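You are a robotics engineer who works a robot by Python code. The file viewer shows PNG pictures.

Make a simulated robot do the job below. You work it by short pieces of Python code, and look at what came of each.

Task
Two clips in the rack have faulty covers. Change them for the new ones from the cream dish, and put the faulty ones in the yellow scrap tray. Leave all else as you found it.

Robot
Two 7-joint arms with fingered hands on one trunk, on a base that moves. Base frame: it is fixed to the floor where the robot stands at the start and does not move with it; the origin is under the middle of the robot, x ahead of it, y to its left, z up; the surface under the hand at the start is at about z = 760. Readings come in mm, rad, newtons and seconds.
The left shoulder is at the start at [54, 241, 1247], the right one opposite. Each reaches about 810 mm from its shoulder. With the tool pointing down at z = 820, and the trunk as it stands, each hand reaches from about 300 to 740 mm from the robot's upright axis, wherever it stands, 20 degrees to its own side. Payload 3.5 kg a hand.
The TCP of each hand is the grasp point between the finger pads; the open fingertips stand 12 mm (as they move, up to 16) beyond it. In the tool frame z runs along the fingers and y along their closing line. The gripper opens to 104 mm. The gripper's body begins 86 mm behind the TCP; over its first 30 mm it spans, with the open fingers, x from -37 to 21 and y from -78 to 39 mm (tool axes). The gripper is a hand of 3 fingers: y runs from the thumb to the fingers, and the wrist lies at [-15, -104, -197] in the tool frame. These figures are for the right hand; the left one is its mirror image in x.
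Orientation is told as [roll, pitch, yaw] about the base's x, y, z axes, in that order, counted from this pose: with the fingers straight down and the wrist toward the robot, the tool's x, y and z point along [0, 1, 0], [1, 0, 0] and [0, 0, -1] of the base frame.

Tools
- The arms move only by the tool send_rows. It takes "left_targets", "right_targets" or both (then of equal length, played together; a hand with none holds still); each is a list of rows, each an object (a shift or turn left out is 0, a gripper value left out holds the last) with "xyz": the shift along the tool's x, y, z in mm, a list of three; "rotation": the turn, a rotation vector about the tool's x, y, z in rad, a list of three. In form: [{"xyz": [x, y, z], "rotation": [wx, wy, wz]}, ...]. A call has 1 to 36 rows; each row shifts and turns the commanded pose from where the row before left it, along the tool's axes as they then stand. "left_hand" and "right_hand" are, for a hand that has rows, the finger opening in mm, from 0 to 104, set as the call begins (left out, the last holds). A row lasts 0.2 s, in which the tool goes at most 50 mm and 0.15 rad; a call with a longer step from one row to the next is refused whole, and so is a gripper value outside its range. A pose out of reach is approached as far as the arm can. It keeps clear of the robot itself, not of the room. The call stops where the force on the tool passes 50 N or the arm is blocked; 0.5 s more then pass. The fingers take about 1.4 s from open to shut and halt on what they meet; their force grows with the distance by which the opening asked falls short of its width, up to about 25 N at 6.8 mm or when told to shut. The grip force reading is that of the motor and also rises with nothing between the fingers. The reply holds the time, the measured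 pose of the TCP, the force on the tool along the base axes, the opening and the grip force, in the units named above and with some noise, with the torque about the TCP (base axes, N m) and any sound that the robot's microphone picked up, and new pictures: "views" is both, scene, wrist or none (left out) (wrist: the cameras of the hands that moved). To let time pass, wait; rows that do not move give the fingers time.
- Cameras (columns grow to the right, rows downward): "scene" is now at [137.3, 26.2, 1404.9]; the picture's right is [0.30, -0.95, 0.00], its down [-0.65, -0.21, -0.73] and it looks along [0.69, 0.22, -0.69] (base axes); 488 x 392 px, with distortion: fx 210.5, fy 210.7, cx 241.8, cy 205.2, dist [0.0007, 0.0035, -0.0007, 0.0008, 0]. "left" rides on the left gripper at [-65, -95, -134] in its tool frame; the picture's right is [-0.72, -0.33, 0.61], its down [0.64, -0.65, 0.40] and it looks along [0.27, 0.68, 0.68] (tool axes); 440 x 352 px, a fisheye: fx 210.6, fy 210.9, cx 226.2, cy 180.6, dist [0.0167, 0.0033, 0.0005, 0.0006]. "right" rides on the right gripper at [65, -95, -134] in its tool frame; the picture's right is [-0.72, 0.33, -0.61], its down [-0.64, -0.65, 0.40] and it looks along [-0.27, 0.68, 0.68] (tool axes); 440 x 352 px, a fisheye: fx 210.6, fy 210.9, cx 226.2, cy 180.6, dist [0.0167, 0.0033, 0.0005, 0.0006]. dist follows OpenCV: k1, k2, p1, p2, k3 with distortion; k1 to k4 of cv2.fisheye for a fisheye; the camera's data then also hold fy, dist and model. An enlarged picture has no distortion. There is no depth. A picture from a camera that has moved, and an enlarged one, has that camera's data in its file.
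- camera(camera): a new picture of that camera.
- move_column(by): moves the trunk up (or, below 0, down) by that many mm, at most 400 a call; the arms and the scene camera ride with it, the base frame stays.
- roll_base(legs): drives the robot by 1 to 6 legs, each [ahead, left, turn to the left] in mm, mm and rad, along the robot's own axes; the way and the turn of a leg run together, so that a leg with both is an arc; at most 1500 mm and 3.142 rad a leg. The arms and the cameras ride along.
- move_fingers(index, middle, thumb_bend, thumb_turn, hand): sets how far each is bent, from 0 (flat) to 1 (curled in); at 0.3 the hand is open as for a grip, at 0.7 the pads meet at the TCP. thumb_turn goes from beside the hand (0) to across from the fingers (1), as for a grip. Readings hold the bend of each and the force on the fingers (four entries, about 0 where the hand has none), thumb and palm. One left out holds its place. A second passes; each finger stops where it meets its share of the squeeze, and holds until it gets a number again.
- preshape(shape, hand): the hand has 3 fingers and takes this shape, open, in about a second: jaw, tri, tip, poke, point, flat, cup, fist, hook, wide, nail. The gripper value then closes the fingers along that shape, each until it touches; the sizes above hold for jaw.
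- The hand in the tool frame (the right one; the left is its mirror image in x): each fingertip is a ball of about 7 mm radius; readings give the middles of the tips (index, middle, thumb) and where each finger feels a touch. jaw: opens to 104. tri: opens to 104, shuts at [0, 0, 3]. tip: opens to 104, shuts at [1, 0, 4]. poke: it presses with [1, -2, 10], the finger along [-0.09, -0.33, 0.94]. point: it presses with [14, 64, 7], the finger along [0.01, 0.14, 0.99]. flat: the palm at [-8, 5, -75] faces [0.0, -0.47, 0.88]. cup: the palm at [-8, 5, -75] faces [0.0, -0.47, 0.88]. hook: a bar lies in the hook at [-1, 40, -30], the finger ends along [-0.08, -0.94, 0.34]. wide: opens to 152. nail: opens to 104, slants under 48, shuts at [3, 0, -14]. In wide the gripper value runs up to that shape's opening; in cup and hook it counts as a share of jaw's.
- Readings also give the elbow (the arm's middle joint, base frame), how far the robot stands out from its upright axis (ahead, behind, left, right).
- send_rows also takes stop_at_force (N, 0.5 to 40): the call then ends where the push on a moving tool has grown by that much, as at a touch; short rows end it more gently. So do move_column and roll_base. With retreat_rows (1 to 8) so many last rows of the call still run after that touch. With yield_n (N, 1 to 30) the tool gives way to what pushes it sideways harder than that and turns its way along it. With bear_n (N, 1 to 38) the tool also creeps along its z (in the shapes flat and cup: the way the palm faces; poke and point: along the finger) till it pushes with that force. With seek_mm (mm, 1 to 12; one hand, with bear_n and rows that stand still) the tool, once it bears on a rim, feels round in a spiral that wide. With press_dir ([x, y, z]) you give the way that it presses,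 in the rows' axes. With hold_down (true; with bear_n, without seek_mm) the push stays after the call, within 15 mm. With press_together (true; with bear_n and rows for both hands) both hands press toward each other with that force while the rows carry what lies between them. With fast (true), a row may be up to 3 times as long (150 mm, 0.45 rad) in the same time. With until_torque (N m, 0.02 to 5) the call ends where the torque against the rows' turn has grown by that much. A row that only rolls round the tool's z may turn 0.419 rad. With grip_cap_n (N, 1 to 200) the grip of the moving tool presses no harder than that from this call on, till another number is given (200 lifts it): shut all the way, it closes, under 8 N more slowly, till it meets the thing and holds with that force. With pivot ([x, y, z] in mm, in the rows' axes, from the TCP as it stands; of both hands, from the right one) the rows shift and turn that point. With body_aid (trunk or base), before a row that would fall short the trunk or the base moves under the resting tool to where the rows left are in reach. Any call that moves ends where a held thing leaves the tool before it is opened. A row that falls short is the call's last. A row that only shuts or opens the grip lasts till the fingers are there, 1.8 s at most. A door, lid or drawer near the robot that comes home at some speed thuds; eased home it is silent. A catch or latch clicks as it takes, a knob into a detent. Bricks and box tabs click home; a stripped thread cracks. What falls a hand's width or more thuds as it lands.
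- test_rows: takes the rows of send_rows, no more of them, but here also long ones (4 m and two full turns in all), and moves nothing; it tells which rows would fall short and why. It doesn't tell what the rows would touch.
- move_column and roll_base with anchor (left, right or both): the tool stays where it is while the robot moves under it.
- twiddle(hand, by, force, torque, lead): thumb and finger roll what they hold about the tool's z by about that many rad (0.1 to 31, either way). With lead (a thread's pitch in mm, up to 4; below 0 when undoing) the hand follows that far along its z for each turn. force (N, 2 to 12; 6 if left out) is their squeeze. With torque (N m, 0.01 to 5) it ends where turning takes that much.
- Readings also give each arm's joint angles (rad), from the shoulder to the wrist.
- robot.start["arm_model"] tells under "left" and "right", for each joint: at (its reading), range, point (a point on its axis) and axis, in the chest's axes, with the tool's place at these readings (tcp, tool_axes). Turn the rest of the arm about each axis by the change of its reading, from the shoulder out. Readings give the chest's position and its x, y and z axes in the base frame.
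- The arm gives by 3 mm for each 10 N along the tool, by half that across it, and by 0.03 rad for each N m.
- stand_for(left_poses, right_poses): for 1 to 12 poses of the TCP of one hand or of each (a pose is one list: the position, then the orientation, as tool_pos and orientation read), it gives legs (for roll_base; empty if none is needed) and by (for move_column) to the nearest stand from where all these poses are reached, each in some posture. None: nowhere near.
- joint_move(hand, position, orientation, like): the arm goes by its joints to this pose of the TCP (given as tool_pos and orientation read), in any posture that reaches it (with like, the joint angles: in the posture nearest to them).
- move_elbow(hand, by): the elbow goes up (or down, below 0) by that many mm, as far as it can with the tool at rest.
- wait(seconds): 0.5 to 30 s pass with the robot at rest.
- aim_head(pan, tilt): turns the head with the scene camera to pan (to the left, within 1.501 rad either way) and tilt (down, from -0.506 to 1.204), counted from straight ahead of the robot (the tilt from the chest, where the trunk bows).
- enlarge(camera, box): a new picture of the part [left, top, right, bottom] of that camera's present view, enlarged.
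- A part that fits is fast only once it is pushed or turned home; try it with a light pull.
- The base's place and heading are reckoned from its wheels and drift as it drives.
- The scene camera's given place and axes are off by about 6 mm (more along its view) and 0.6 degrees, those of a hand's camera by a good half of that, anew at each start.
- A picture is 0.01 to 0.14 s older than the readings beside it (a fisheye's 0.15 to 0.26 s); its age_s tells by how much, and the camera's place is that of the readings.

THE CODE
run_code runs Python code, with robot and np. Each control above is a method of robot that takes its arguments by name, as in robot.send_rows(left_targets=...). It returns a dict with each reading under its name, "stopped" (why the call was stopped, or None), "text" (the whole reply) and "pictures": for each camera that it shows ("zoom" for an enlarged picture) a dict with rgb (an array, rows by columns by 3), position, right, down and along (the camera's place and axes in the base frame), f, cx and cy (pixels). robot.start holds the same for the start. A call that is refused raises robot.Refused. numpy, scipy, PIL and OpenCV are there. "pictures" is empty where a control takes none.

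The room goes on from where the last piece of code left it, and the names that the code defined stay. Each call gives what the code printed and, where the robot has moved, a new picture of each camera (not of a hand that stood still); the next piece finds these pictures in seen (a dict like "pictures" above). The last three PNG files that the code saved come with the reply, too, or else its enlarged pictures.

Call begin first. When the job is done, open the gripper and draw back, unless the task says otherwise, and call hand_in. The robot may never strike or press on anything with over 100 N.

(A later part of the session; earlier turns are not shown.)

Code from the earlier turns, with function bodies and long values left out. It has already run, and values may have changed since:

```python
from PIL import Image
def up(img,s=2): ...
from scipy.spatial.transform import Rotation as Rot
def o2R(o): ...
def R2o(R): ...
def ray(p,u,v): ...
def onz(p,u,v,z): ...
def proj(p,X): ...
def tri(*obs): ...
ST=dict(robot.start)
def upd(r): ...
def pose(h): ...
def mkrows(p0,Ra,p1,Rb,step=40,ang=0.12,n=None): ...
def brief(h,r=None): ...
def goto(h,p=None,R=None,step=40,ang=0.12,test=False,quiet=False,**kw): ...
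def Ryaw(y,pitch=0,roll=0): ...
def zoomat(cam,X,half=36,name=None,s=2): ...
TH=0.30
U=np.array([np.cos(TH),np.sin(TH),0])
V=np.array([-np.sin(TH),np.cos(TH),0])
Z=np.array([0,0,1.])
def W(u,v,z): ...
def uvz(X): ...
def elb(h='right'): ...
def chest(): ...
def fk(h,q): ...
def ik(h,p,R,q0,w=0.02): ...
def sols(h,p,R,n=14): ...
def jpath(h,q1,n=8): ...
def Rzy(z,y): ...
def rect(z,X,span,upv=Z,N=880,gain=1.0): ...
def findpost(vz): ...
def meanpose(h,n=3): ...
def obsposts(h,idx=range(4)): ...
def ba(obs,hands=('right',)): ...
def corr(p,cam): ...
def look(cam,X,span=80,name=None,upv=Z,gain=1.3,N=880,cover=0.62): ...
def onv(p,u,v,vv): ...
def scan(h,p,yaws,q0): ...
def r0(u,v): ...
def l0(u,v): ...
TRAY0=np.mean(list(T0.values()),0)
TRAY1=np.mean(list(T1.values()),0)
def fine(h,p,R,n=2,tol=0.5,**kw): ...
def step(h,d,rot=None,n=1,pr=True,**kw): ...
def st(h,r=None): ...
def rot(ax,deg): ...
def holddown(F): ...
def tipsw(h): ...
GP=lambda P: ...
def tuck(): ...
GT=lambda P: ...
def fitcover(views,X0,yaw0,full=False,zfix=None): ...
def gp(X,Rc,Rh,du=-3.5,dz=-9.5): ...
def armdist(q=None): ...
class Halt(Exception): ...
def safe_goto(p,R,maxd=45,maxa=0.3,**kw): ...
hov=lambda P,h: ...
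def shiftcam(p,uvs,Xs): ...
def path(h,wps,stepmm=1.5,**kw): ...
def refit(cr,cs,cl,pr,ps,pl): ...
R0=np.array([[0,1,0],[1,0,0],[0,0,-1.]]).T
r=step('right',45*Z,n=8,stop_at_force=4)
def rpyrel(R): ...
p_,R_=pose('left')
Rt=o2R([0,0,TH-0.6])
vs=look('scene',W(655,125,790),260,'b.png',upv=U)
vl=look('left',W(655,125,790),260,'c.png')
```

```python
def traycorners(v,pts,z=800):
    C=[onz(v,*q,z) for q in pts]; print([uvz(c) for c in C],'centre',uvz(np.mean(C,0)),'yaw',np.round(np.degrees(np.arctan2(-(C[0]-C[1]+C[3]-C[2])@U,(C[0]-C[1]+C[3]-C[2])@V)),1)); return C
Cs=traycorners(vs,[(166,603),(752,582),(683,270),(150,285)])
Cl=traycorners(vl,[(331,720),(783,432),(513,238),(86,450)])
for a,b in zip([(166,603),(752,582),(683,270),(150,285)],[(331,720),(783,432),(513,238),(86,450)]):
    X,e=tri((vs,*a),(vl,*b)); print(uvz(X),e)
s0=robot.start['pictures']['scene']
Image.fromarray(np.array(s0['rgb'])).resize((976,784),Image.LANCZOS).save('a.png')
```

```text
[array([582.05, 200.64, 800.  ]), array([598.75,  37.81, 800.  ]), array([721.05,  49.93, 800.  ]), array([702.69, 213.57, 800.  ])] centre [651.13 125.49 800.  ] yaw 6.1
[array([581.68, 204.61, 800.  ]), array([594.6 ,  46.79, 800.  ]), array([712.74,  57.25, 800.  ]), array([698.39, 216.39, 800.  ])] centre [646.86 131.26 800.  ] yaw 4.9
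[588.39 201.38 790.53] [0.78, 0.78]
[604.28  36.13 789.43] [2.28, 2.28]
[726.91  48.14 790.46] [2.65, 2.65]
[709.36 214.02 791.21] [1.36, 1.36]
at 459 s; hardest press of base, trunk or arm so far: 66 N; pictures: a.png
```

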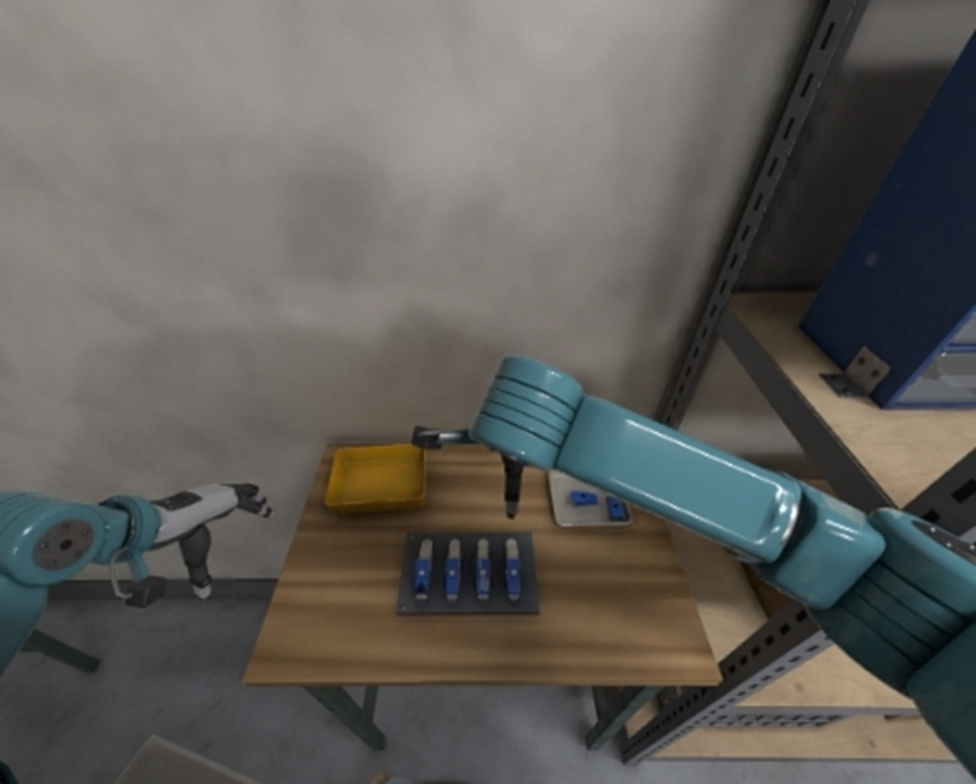

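```python
Rt=o2R([0,0,TH-0.8])
goto('left',W(602,182,860),Rt,quiet=True,step=25); st('left')
goto('left',W(602,182,815),Rt,quiet=True,step=10,stop_at_force=3); st('left'); print(tipsw('left'))
vl=look('left',W(598,190,795),110,'c.png'); vr=look('right',W(598,190,795),160,'a.png'); vs=look('scene',W(640,150,790),260,'b.png',upv=U)
```

```text
left uvz [602.94 180.06 859.4 ] rpy [-0.003, -0.002, -0.803] Fuvz [-1.03  0.74 -0.4 ] T [-0.02 -0.02 -0.04] w 0.0 g 0.0 ff [0.0, 0.1, 0.0, 0.0, 0.0, 0.0] stop None
left uvz [600.86 182.48 815.8 ] rpy [0.002, 0.001, -0.802] Fuvz [0.97 0.43 0.7 ] T [ 0.05  0.   -0.03] w 0.0 g 0.1 ff [0.1, 0.0, 0.0, 0.0, 0.1, 0.0] stop None
[array([599.43, 181.38, 812.6 ]), array([604.08, 190.82, 862.12]), array([594.79, 180.73, 857.39])]
at 463 s; hardest press of base, trunk or arm so far: 66 N; pictures: scene, left, c.png, a.png, b.png
```

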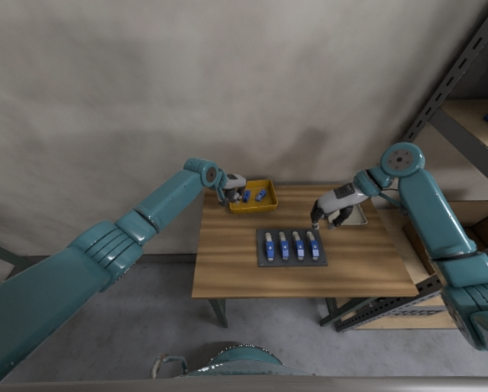

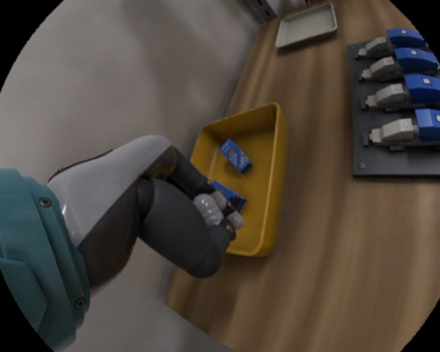

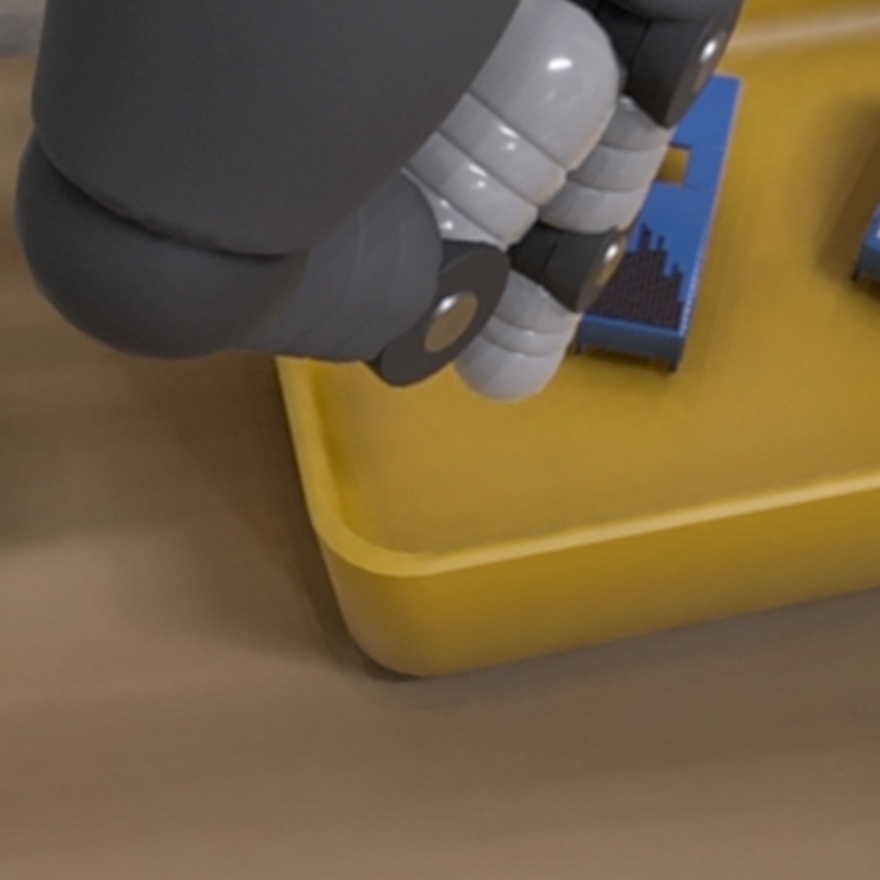

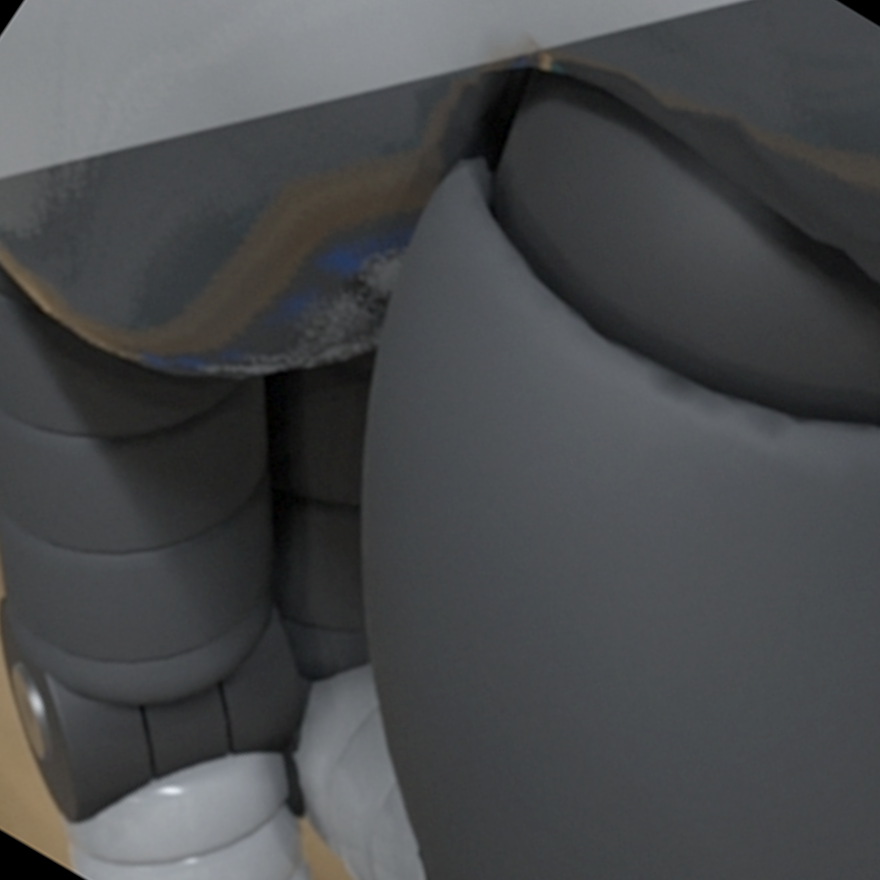

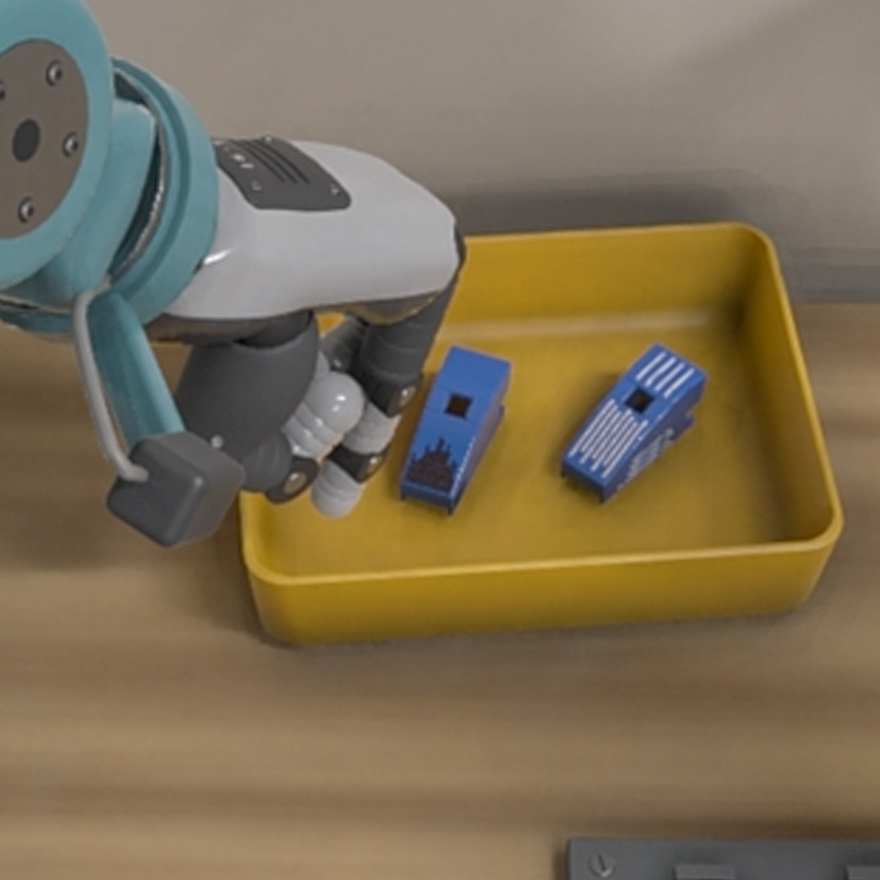

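```python
goto('left',W(603,184,785),Rt,quiet=True,step=4,stop_at_force=2.5); st('left'); print(tipsw('left'))
dd=-0.5*U+0.866*V
if not ST['stopped']:
    r=step('left',30*dd,n=15,stop_at_force=5)
vl=look('left',W(590,205,795),110,'c.png'); vs=look('scene',W(640,150,790),260,'b.png',upv=U)
```

```text
left uvz [602.48 183.97 784.  ] rpy [0.002, 0.004, -0.802] Fuvz [-0.31 -0.32 -0.4 ] T [ 0.    0.01 -0.01] w 0.0 g 0.1 ff [0.1, 0.0, 0.0, 0.0, 0.0, 0.0] stop None
[array([601.04, 182.88, 780.8 ]), array([605.79, 192.21, 830.33]), array([596.49, 182.13, 825.6 ])]
left uvz [589.1  210.09 783.9 ] rpy [0.003, 0.004, -0.801] Fuvz [0.11 0.7  0.  ] T [-0.   -0.01  0.01] w 0.0 g 0.1 ff [0.3, 0.0, 0.0, 0.0, 0.0, 0.1] stop None
at 469 s; hardest press of base, trunk or arm so far: 66 N; pictures: scene, left, c.png, b.png
```

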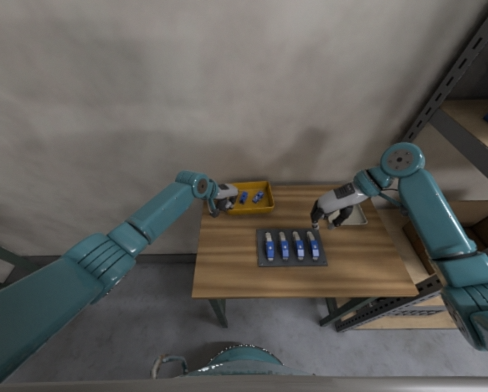

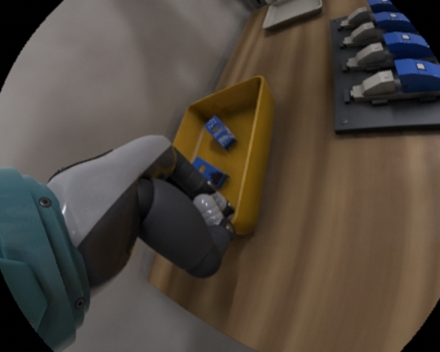

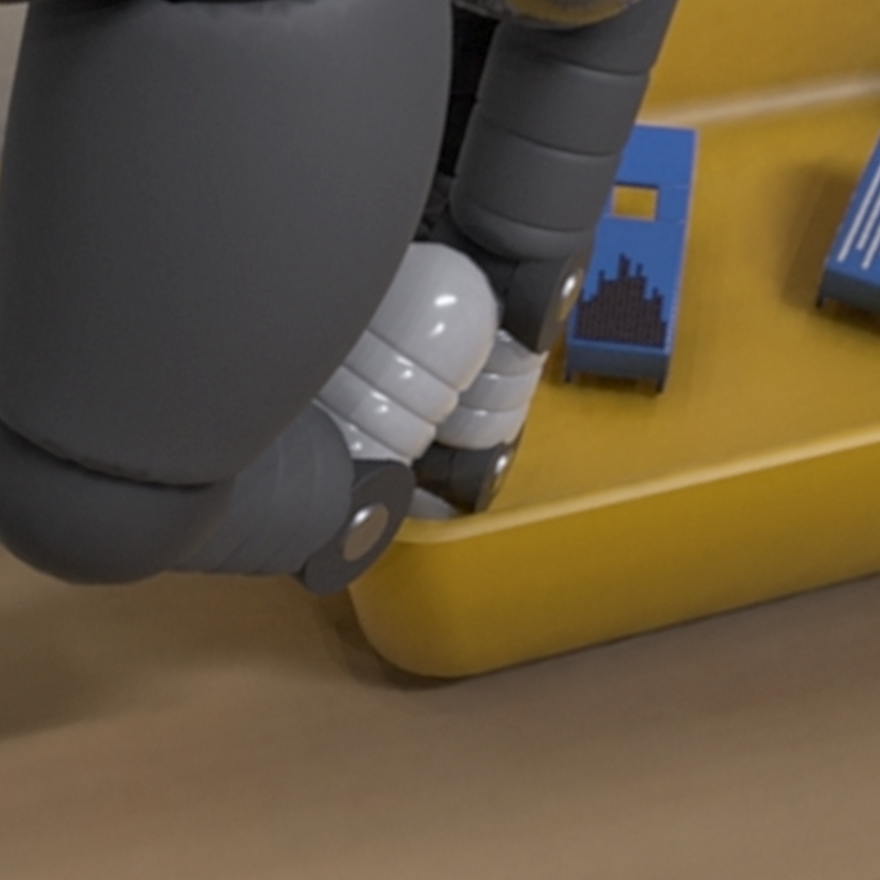

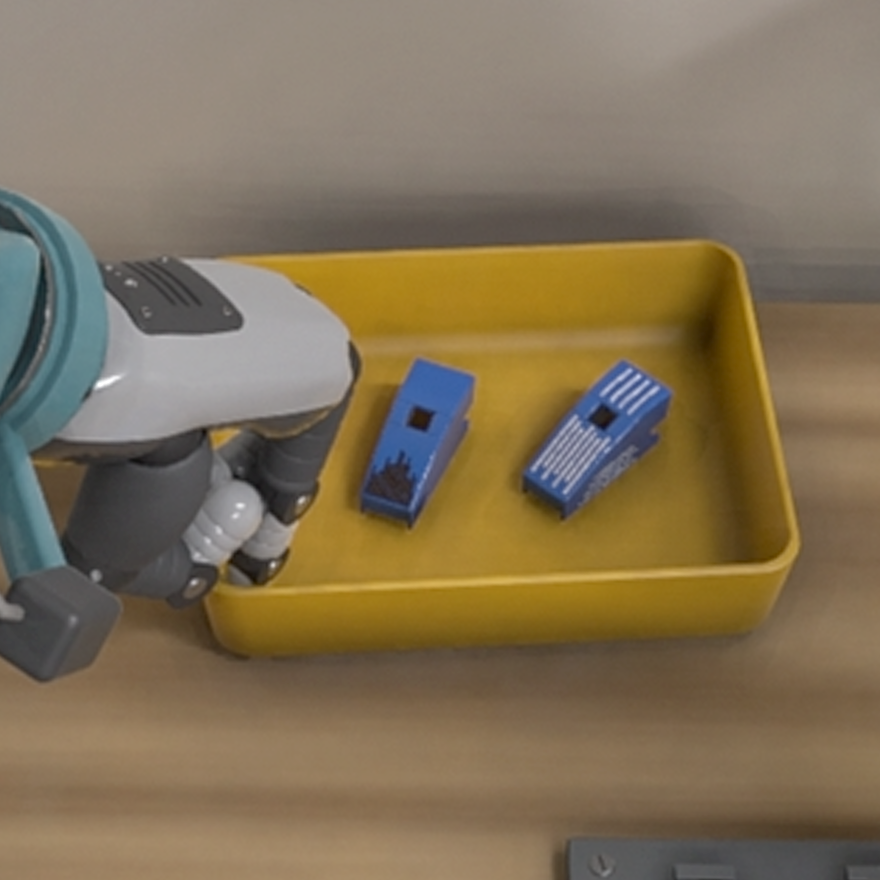

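```python
print(uvz(onz(vs,793,560,795)),uvz(onz(vs,728,247,795)))
dd=-0.58*U+0.815*V
r=step('left',26*dd,n=13,stop_at_force=5)
r=step('left',-9*(-0.68*U+0.73*V),n=4,stop_at_force=4)
r=step('left',50*Z,n=10,stop_at_force=4)
goto('left',W(520,290,950),Rt,quiet=True,step=30); st('left')
vs=look('scene',W(640,150,790),260,'b.png',upv=U); vl=look('left',W(635,160,790),260,'c.png')
```

```text
[593.56  49.89 795.  ] [717.57  59.55 795.  ]
left uvz [573.07 230.02 783.6 ] rpy [0.003, 0.002, -0.801] Fuvz [-0.53 -0.36 -0.1 ] T [-0.03  0.02 -0.02] w 0.0 g 0.1 ff [0.4, 0.1, 0.1, 0.0, 0.0, 0.0] stop None
left uvz [579.75 225.23 783.6 ] rpy [0.001, 0.004, -0.801] Fuvz [ 0.02  0.41 -0.4 ] T [ 0.04 -0.01  0.  ] w 0.0 g 0.1 ff [0.0, 0.0, 0.0, 0.1, 0.0, 0.0] stop None
left uvz [579.03 224.93 832.9 ] rpy [0.004, 0.004, -0.803] Fuvz [-0.26  0.18  0.3 ] T [-0.01 -0.02  0.02] w 0.0 g 0.0 ff [0.0, 0.1, 0.1, 0.0, 0.0, 0.1] stop None
left uvz [519.3  289.67 950.4 ] rpy [-0.001, -0.006, -0.796] Fuvz [-0.73  0.33  0.6 ] T [-0.01  0.    0.01] w 0.0 g 0.1 ff [0.0, 0.1, 0.0, 0.0, 0.1, 0.0] stop None
at 477 s; hardest press of base, trunk or arm so far: 66 N; pictures: scene, left, b.png, c.png
```

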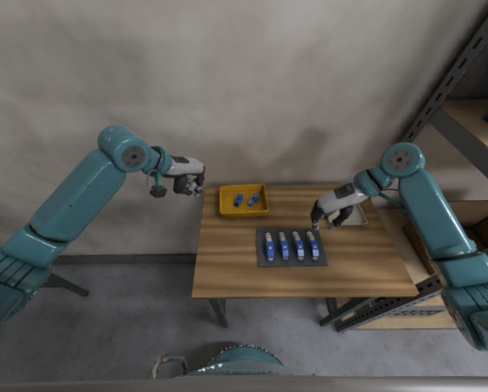

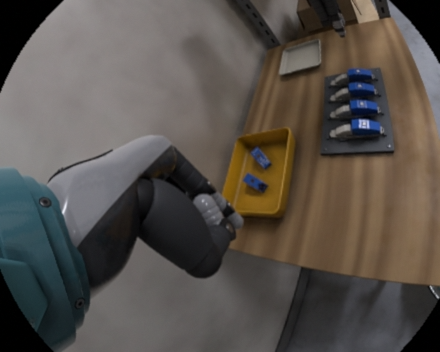

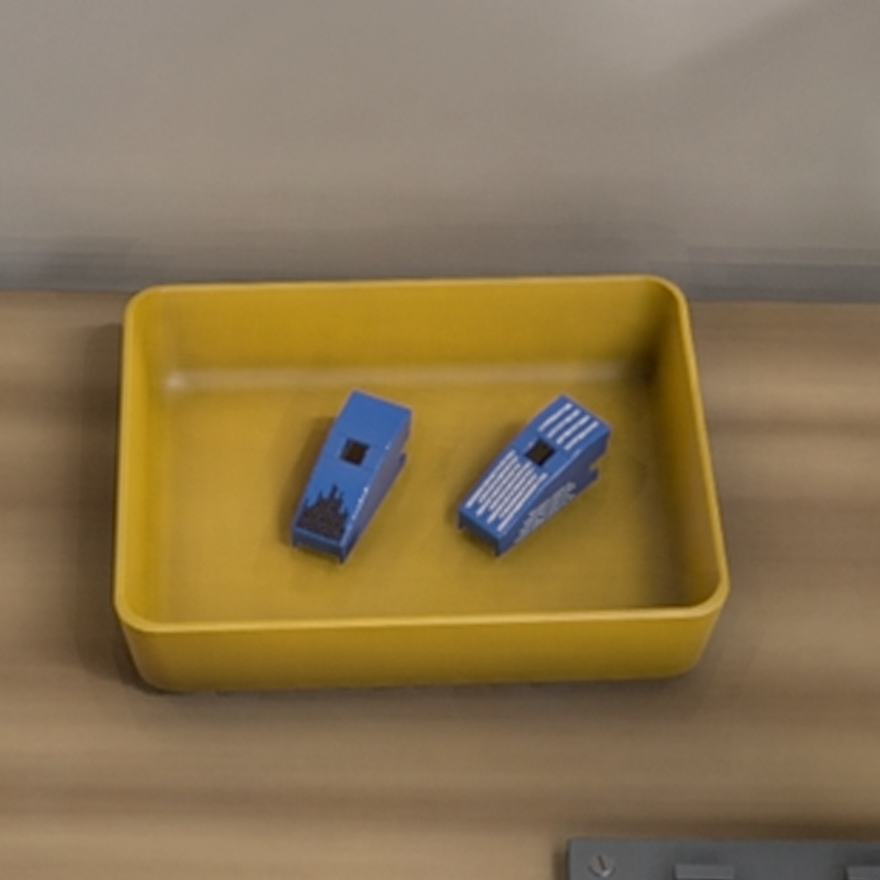

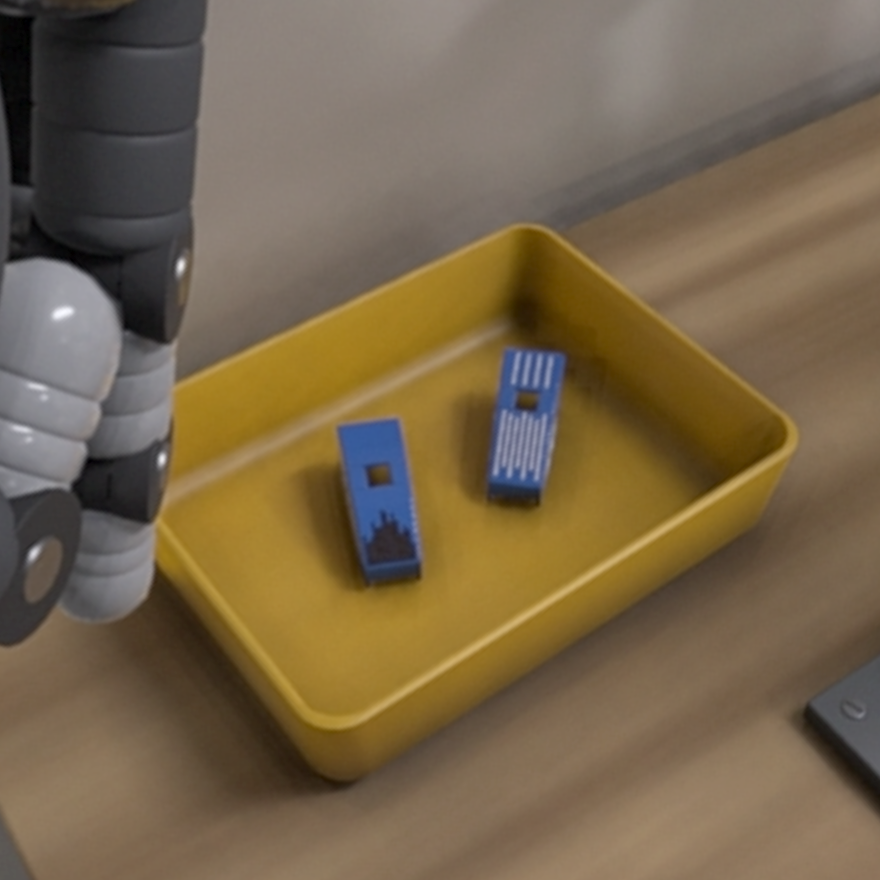

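```python
Cn=traycorners(vs,[(127,620),(720,604),(670,283),(136,294)],795.8)
c=np.mean(Cn,0); print('from start place',np.linalg.norm((c-TRAY0)[:2]),'from slid place',np.linalg.norm((c-TRAY1)[:2]))
s0=robot.start['pictures']['scene']
v0=rect(s0,W(560,100,785),420,U,N=880,gain=1.3); Image.fromarray(v0['rgb']).save('a.png')
v1=look('scene',W(560,100,785),420,'b.png',upv=U)
```

```text
[array([567.49, 236.21, 795.8 ]), array([576.87,  71.89, 795.8 ]), array([700.57,  78.85, 795.8 ]), array([690.95, 242.94, 795.8 ])] centre [633.97 157.47 795.8 ] yaw 3.3
from start place 29.649676429222183 from slid place 38.267017096249056
at 477 s; hardest press of base, trunk or arm so far: 66 N; pictures: a.png, b.png
```

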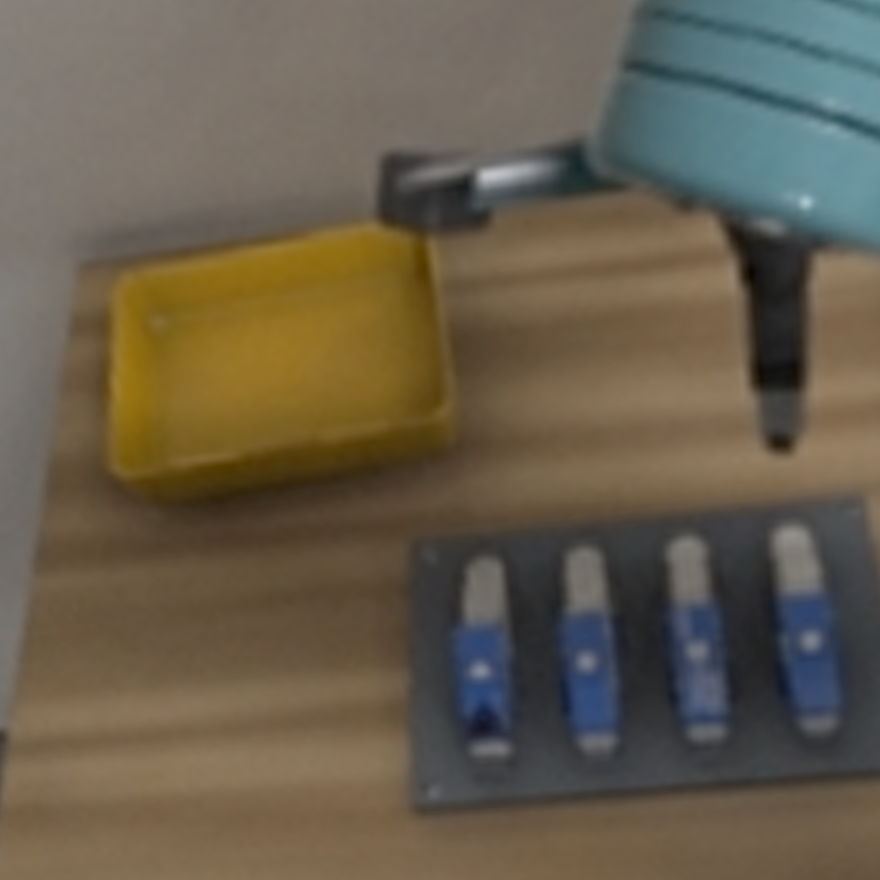

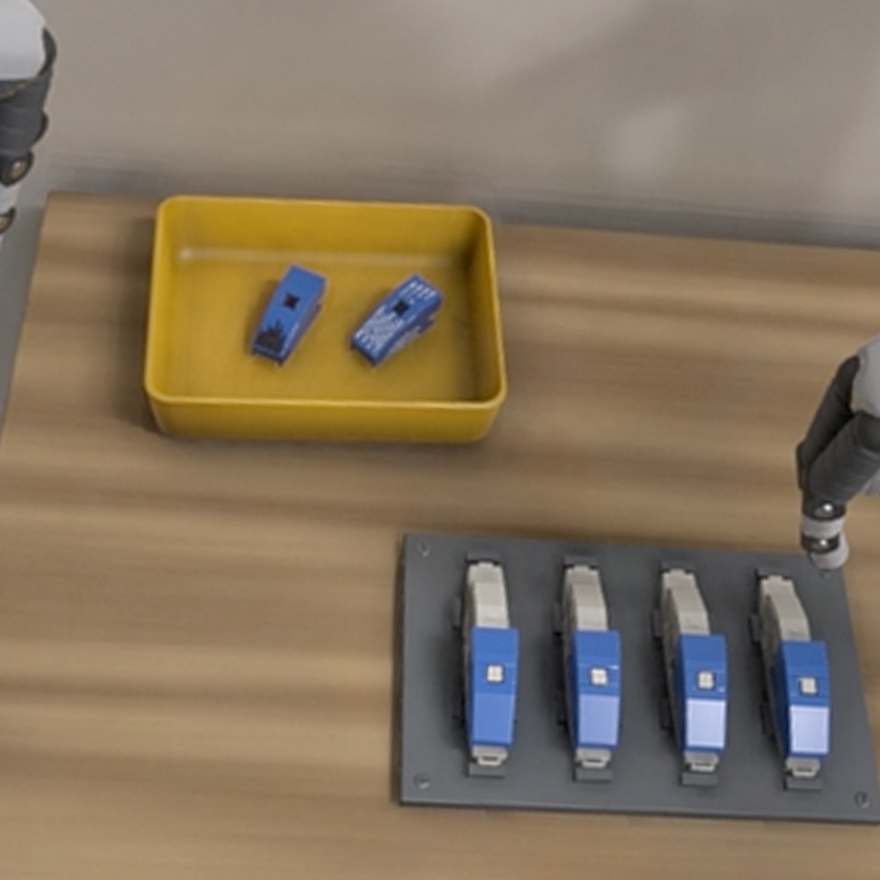

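```python
C0=traycorners(v0,[(116,472),(447,406),(425,222),(120,278)],795.8)
C1=traycorners(v1,[(151,393),(501,397),(487,212),(163,202)],795.8)
k0=onz(v0,412,541,770.7);k1=onz(v1,404,533,770.7);print('rack corner',uvz(k0),uvz(k1))
d=(np.mean(C1,0)-k1)-(np.mean(C0,0)-k0);print('tray offset from start',uvz(d),np.linalg.norm(d))
p_,R_=pose('right')
safe_goto(p_+50*Z-40*U,R_)
upd(robot.preshape(shape='jaw',hand='right')); 
goto('left',W(430,300,970),Rt,quiet=True,step=30)
upd(robot.preshape(shape='jaw',hand='left'))
st('left');st('right');print(armdist())
```

```text
[array([553.24, 257.41, 795.8 ]), array([571.36,  94.36, 795.8 ]), array([688.89, 105.62, 795.8 ]), array([676.36, 269.81, 795.8 ])] centre [622.46 181.8  795.8 ] yaw 5.4
[array([567.94, 236.66, 795.8 ]), array([579.74,  71.48, 795.8 ]), array([700.79,  76.11, 795.8 ]), array([689.55, 243.56, 795.8 ])] centre [634.5  156.95 795.8 ] yaw 4.0
rack corner [513.95 115.81 770.7 ] [515.34 115.05 770.7 ]
tray offset from start [ 10.66 -24.08   0.  ] 26.333861478599502
right uvz [393.88 -49.09 953.5 ] rpy [0.075, -0.007, 1.527] Fuvz [ 0.16 -0.15  0.3 ] T [0.01 0.03 0.  ] w 21.2 g 0.0 ff [0.0, 0.1, 0.0, 0.0, 0.0, 0.0] stop None
   min dist to post 166 q [0.572, 0.679, -0.304, 1.892, 1.456, -1.719, -0.824]
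left uvz [429.85 301.01 970.7 ] rpy [-0.002, -0.004, -0.8] Fuvz [ 0.2  -0.38 -0.5 ] T [0. 0. 0.] w 96.0 g 0.1 ff [0.1, 0.0, 0.0, 0.1, 0.1, 0.0] stop None
right uvz [393.5  -48.98 954.2 ] rpy [0.076, -0.006, 1.528] Fuvz [0.22 0.04 0.  ] T [-0.02 -0.04 -0.04] w 102.4 g 0.0 ff [0.0, 0.1, 0.0, 0.0, 0.1, 0.1] stop None
(np.float64(166.26157103740763), array([ 271.38, -234.03, 1060.11]))
at 482 s; hardest press of base, trunk or arm so far: 66 N; pictures: scene, right, left
```

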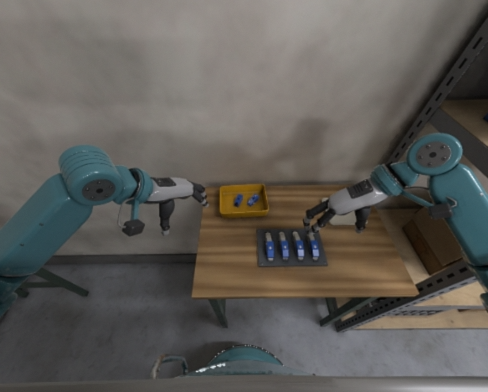

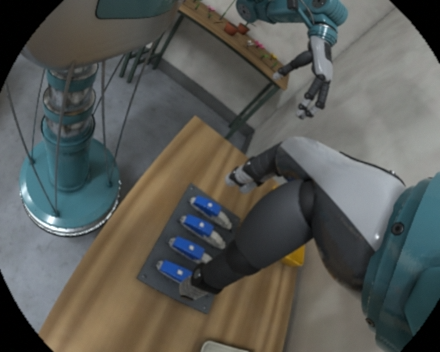

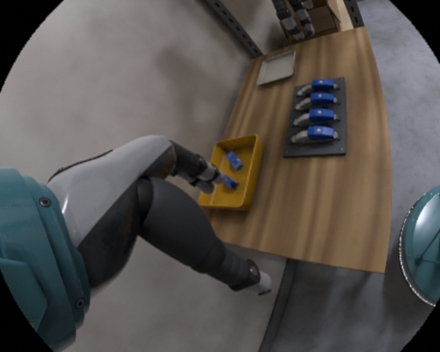

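```python
upd(robot.wait(seconds=2))
look('left',W(445,45,785),150,'a.png'); look('right',W(440,20,785),170,'b.png'); look('left',W(540,-120,780),380,'c.png')
```

```text
at 484 s; hardest press of base, trunk or arm so far: 66 N; pictures: scene, left, a.png, b.png, c.png
```

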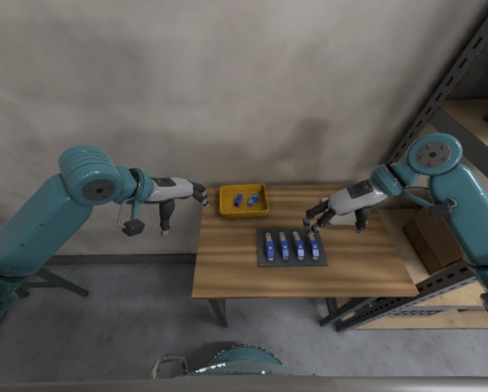

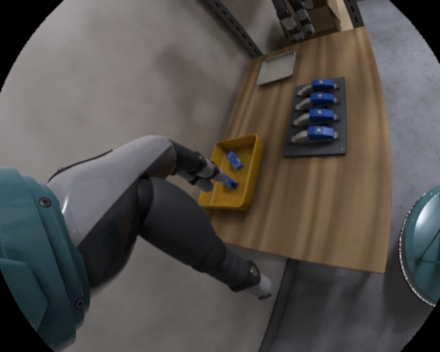

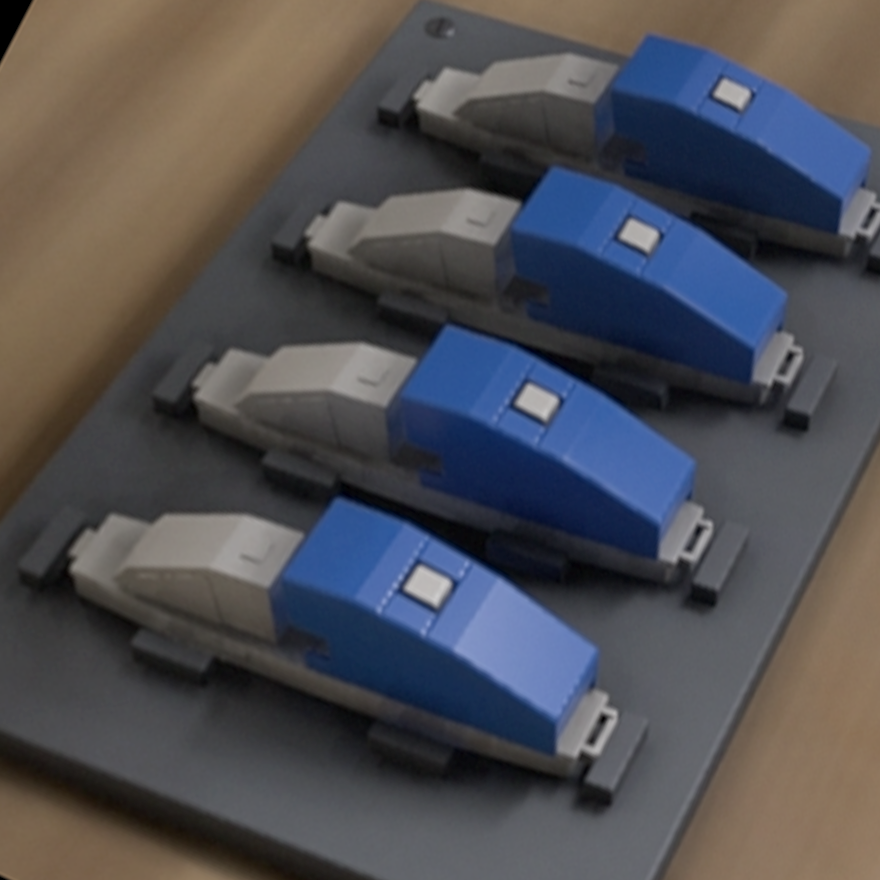

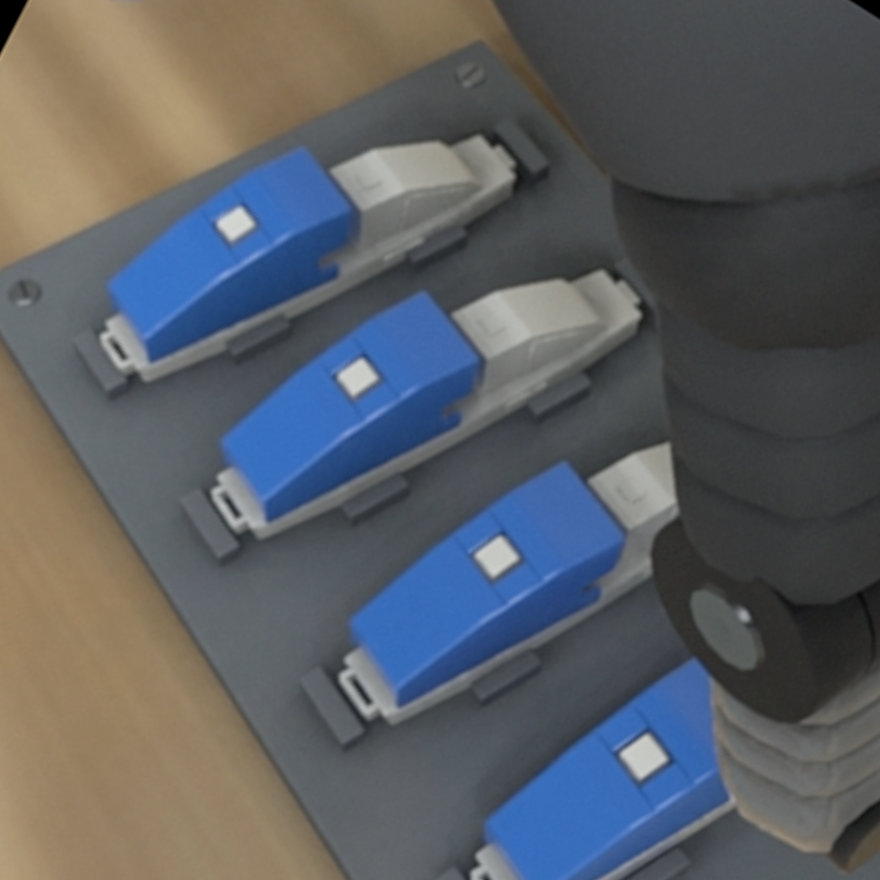

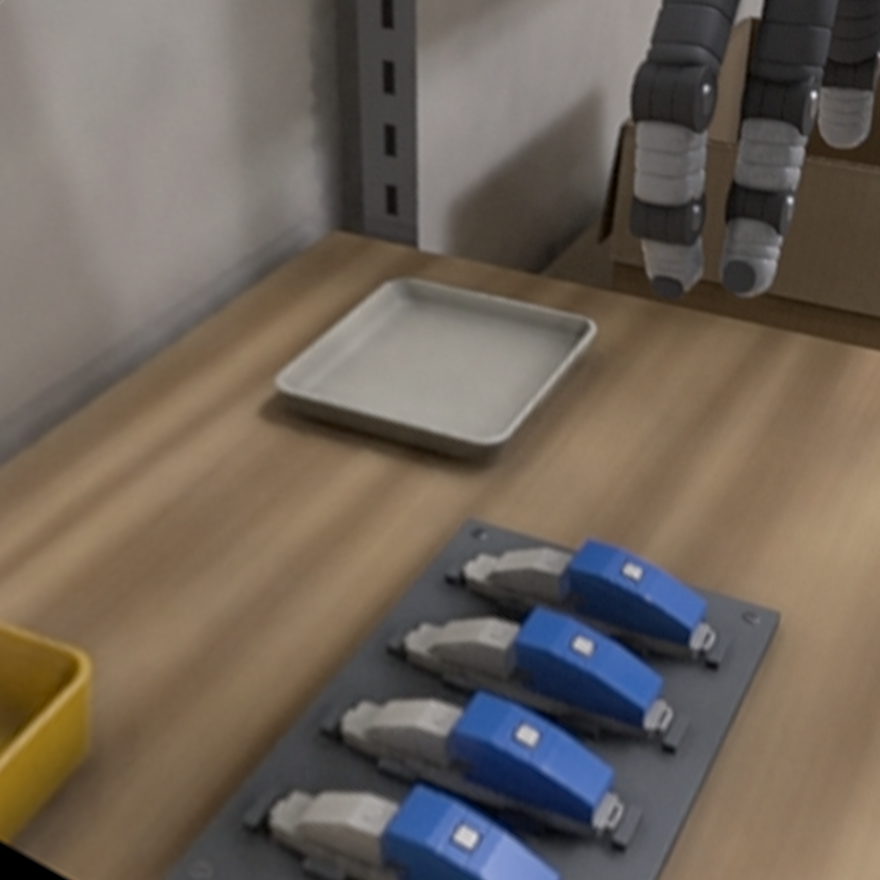

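Request:
hand_in()

```text
Handed in.
```

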